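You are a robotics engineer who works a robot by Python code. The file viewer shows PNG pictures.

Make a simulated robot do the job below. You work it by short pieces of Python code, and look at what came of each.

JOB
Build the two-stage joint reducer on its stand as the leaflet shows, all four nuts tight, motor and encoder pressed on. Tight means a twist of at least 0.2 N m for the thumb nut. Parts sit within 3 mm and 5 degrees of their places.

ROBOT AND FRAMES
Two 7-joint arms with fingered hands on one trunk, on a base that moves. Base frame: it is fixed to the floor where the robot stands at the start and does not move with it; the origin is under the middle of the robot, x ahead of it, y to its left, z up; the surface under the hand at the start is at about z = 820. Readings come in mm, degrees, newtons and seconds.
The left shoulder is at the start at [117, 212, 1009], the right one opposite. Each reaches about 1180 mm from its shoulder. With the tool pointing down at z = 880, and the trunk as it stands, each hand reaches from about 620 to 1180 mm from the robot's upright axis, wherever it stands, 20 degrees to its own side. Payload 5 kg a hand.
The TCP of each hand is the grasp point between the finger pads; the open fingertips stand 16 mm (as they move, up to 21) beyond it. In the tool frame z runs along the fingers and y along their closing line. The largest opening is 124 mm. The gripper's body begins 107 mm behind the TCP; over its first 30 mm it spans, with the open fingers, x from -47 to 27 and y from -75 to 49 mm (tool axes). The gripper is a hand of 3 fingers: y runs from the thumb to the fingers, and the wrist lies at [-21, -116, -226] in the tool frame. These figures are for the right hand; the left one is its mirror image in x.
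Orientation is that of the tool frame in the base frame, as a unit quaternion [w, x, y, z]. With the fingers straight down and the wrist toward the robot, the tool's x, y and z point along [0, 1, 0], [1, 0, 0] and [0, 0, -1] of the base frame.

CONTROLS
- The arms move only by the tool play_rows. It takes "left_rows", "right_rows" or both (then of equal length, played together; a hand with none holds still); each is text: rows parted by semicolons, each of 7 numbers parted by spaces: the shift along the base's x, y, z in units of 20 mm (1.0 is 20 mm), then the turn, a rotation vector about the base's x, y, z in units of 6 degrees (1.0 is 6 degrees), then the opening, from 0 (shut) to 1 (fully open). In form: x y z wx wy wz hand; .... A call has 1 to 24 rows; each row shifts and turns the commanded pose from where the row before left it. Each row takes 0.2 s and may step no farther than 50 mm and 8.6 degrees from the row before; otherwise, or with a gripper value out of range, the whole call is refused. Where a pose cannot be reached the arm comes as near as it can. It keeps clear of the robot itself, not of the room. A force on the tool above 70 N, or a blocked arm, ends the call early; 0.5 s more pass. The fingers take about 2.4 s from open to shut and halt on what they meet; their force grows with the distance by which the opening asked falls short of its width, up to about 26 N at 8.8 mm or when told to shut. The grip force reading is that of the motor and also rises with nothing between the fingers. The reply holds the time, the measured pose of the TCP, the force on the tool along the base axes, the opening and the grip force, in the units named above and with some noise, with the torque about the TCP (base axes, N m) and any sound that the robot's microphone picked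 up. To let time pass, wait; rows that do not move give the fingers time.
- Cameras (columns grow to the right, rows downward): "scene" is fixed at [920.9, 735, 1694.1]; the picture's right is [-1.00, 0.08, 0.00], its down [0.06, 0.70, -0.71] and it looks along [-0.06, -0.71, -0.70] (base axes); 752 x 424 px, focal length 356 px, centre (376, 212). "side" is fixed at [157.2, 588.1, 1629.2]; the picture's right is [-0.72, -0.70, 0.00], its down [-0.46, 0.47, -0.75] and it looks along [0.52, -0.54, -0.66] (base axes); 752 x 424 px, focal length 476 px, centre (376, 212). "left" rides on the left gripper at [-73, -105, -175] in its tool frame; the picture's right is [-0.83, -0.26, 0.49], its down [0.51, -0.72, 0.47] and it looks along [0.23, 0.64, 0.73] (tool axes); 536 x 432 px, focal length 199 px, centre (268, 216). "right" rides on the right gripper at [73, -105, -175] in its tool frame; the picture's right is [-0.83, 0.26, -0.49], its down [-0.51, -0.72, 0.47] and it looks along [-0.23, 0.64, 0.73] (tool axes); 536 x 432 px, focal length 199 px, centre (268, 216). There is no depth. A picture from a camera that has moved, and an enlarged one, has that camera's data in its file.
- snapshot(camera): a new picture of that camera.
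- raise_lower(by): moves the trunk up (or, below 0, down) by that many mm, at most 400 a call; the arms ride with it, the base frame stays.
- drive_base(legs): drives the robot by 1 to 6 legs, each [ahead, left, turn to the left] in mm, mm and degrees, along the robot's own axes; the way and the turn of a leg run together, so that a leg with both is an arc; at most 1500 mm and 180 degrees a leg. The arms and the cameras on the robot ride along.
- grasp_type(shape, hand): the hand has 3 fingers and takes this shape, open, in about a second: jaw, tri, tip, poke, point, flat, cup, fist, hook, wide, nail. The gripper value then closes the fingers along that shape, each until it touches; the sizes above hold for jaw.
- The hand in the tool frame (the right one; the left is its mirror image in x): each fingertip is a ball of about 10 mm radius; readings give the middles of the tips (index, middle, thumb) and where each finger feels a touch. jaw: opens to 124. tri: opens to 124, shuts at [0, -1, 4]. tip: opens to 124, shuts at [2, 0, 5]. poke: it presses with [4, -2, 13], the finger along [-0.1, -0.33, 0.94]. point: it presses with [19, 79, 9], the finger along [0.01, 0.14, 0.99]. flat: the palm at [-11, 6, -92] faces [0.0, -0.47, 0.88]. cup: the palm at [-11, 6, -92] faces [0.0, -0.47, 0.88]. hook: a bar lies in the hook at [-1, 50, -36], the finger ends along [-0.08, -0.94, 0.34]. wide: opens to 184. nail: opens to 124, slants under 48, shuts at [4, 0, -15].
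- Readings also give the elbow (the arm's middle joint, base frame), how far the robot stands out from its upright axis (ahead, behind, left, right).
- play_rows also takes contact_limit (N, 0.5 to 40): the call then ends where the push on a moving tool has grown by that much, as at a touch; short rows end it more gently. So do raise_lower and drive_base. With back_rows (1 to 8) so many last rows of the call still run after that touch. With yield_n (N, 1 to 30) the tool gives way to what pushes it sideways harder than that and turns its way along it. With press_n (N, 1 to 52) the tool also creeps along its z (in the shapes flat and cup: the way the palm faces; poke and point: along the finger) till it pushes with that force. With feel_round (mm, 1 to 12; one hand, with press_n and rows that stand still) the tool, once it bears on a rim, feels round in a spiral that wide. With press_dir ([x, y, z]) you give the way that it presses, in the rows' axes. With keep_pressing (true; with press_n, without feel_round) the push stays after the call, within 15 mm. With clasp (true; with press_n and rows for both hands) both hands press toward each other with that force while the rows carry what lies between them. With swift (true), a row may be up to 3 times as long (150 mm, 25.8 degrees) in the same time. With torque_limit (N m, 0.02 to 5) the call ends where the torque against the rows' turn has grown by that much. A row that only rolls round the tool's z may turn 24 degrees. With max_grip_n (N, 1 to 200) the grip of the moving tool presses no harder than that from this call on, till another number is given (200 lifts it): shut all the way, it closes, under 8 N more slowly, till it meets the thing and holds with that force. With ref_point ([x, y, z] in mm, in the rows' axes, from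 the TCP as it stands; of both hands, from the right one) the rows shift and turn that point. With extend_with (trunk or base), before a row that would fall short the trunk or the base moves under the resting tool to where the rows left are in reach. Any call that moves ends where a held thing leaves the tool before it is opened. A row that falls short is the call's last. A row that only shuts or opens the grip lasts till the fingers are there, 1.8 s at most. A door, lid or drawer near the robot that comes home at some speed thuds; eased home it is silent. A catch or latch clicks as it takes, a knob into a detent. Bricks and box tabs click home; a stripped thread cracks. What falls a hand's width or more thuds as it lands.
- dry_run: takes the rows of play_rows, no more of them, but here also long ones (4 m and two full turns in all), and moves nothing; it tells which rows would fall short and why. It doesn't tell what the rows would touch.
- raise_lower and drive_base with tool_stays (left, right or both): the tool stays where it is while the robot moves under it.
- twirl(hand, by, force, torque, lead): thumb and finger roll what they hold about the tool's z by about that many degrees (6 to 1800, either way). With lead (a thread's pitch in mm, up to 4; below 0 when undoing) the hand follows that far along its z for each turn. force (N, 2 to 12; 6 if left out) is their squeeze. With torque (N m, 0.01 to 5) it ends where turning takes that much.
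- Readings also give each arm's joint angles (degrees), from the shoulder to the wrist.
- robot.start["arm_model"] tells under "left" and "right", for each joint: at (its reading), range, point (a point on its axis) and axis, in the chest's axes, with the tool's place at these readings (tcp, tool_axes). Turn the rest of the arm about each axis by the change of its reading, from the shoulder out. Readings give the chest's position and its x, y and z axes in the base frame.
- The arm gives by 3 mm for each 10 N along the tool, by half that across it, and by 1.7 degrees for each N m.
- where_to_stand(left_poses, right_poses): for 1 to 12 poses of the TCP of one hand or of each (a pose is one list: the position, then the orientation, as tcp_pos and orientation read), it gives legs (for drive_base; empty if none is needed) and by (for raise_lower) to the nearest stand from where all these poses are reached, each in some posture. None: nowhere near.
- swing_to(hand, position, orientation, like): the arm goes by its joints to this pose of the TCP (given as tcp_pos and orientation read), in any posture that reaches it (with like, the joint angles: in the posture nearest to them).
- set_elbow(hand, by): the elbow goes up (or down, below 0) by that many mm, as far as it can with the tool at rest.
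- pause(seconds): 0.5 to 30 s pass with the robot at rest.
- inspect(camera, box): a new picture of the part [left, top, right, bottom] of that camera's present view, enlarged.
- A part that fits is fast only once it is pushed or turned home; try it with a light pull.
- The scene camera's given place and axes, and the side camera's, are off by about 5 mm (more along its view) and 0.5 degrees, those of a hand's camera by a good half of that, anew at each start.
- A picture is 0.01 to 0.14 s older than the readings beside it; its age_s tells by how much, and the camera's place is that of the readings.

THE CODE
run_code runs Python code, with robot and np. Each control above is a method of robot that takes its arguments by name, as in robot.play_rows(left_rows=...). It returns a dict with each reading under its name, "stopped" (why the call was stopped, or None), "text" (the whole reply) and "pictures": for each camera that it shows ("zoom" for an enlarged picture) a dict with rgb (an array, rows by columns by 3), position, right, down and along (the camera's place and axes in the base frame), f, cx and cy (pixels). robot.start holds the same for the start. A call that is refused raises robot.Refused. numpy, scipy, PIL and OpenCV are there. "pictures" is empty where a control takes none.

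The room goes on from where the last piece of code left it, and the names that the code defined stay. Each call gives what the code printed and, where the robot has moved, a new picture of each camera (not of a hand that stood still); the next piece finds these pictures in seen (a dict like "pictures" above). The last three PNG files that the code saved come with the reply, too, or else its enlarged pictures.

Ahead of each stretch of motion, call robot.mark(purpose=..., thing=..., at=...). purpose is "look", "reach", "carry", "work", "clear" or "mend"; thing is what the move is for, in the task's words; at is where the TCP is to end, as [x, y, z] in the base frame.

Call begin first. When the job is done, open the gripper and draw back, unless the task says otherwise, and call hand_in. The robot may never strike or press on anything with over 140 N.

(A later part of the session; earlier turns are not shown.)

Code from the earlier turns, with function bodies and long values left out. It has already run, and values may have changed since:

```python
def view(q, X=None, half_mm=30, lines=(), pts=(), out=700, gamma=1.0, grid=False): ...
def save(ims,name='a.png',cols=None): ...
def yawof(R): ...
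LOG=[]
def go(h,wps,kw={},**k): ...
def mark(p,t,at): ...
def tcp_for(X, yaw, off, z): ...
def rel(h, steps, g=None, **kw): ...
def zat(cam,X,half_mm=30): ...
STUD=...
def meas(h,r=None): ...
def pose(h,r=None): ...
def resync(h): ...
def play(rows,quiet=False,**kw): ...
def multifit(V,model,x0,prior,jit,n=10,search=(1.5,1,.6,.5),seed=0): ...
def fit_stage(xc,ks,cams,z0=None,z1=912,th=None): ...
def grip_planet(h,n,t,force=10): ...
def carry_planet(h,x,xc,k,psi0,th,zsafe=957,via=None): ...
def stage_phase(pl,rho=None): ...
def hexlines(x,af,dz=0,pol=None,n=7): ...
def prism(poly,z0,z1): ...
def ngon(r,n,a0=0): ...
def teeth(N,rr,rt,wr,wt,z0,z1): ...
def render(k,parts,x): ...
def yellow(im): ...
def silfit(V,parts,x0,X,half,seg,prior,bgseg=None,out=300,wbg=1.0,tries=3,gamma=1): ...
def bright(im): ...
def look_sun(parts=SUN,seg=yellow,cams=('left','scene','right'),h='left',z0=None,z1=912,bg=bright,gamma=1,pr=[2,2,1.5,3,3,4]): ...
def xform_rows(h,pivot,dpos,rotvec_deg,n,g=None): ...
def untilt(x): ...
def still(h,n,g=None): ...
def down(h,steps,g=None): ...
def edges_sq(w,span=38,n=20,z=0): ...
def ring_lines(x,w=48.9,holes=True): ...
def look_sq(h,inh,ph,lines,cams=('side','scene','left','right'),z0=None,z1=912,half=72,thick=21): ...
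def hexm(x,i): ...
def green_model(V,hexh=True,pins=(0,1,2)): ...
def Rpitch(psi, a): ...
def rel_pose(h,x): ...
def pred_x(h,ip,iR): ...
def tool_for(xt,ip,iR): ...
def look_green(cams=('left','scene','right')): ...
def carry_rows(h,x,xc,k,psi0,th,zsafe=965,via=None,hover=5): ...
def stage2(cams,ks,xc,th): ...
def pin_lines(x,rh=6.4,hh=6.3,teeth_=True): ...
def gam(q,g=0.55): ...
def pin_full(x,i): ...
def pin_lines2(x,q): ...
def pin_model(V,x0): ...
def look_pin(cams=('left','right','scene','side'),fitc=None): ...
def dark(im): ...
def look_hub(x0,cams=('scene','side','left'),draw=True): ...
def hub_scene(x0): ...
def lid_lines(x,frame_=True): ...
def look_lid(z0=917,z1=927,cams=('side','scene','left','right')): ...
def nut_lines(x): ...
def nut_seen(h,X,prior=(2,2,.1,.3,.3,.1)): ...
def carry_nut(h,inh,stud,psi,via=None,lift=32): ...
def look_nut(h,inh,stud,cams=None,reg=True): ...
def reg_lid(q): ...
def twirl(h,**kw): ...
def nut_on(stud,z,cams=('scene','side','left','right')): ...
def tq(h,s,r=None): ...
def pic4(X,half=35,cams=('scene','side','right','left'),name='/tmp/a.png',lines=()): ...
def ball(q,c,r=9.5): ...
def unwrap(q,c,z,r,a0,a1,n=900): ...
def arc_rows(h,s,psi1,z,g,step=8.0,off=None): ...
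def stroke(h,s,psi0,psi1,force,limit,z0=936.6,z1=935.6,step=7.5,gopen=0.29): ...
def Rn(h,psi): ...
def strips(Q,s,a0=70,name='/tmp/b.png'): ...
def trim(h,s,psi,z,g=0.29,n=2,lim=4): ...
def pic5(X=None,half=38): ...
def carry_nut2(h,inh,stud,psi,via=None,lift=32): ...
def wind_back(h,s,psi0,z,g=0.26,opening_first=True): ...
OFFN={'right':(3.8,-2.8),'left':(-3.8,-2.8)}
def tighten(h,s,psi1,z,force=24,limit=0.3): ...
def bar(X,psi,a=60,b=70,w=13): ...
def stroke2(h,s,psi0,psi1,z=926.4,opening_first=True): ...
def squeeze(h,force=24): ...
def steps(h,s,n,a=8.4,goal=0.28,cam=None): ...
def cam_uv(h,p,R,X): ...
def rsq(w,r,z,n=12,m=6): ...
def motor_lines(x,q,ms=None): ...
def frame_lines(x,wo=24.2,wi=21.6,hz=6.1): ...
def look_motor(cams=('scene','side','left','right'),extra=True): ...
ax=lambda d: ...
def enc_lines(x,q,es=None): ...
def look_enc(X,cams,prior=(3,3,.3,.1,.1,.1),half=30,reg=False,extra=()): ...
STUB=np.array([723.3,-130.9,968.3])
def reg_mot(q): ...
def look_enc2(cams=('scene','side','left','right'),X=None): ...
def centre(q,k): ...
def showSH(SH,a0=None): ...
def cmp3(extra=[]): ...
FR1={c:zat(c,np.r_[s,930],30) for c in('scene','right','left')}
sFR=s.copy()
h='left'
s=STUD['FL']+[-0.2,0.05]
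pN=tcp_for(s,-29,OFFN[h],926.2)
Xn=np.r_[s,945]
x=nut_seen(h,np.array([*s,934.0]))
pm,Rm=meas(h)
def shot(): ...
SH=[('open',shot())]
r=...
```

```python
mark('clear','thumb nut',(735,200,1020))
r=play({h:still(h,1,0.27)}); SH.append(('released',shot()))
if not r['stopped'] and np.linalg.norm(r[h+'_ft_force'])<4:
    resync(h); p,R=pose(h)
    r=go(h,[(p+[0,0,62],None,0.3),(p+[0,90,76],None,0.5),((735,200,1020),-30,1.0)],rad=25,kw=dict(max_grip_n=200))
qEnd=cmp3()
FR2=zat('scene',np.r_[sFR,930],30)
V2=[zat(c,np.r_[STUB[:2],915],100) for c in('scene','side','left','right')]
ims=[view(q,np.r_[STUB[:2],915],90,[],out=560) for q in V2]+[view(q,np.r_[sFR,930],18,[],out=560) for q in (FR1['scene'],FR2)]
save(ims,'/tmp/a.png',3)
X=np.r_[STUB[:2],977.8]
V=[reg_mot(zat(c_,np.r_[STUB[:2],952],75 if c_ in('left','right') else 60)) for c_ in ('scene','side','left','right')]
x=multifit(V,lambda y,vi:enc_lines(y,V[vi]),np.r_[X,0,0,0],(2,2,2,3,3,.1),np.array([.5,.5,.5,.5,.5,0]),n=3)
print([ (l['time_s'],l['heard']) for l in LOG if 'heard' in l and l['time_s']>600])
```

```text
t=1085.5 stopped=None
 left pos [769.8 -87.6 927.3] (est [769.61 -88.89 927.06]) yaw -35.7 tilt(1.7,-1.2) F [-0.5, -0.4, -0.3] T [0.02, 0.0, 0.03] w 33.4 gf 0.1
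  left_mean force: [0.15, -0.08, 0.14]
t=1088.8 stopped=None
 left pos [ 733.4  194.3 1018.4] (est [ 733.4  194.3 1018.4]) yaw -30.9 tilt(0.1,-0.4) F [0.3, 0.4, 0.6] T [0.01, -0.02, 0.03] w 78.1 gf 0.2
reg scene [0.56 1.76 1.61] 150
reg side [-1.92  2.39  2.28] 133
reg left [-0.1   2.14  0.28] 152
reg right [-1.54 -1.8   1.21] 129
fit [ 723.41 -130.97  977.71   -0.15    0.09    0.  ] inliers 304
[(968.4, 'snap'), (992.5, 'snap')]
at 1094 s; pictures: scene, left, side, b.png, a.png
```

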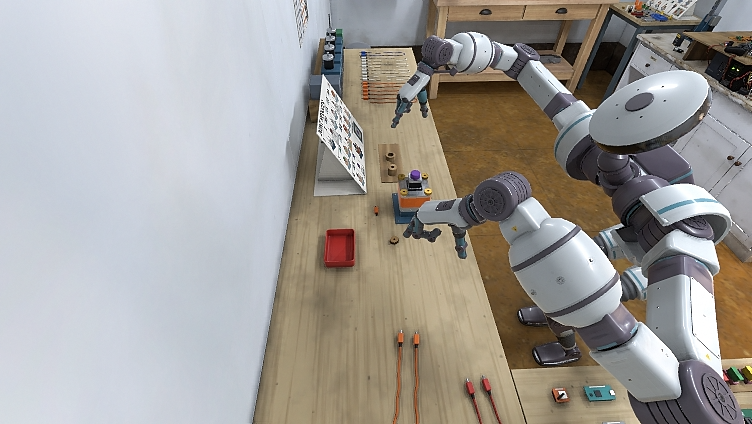

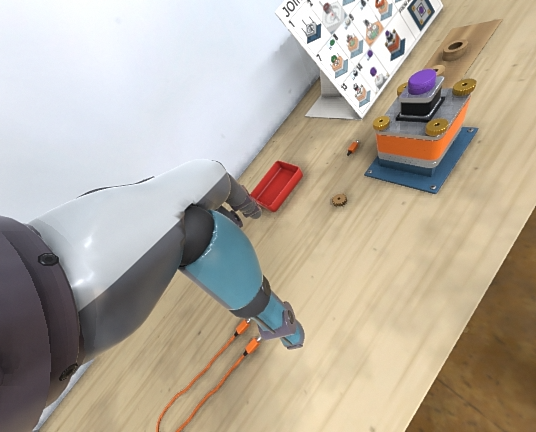

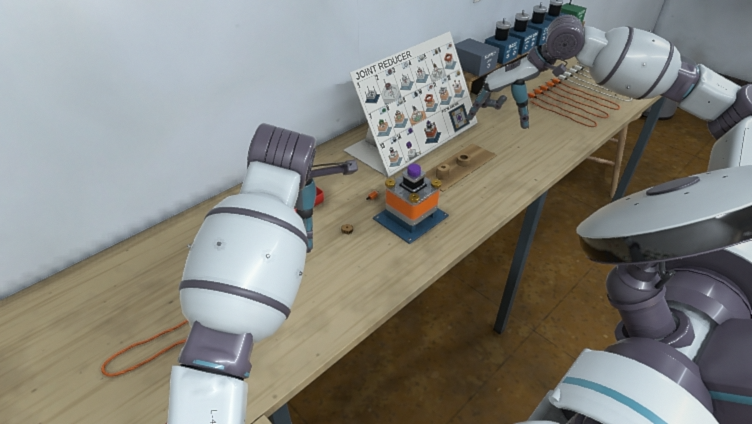

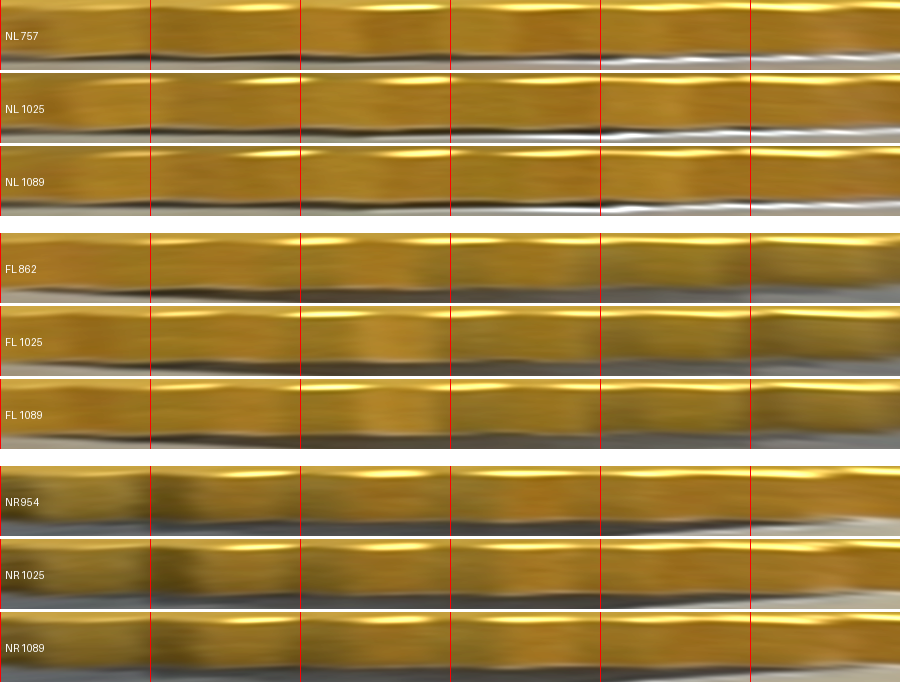

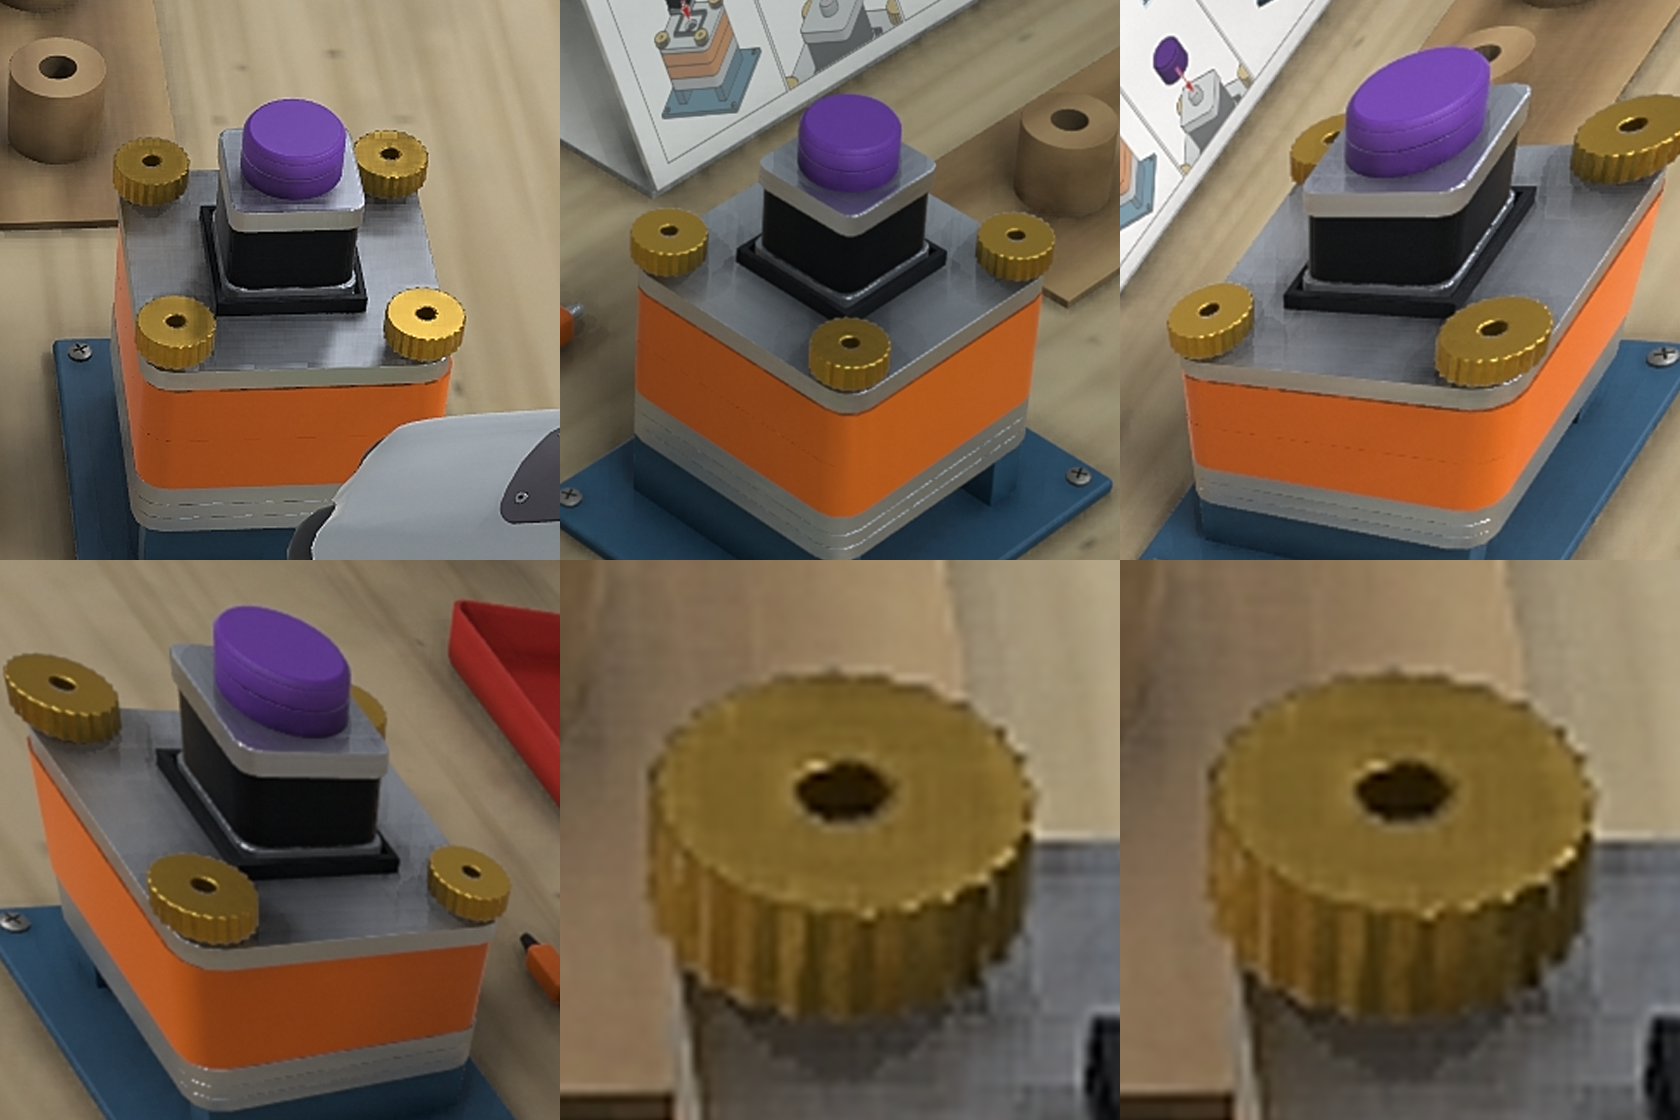

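Request:
hand_in()

```text
Handed in.
```

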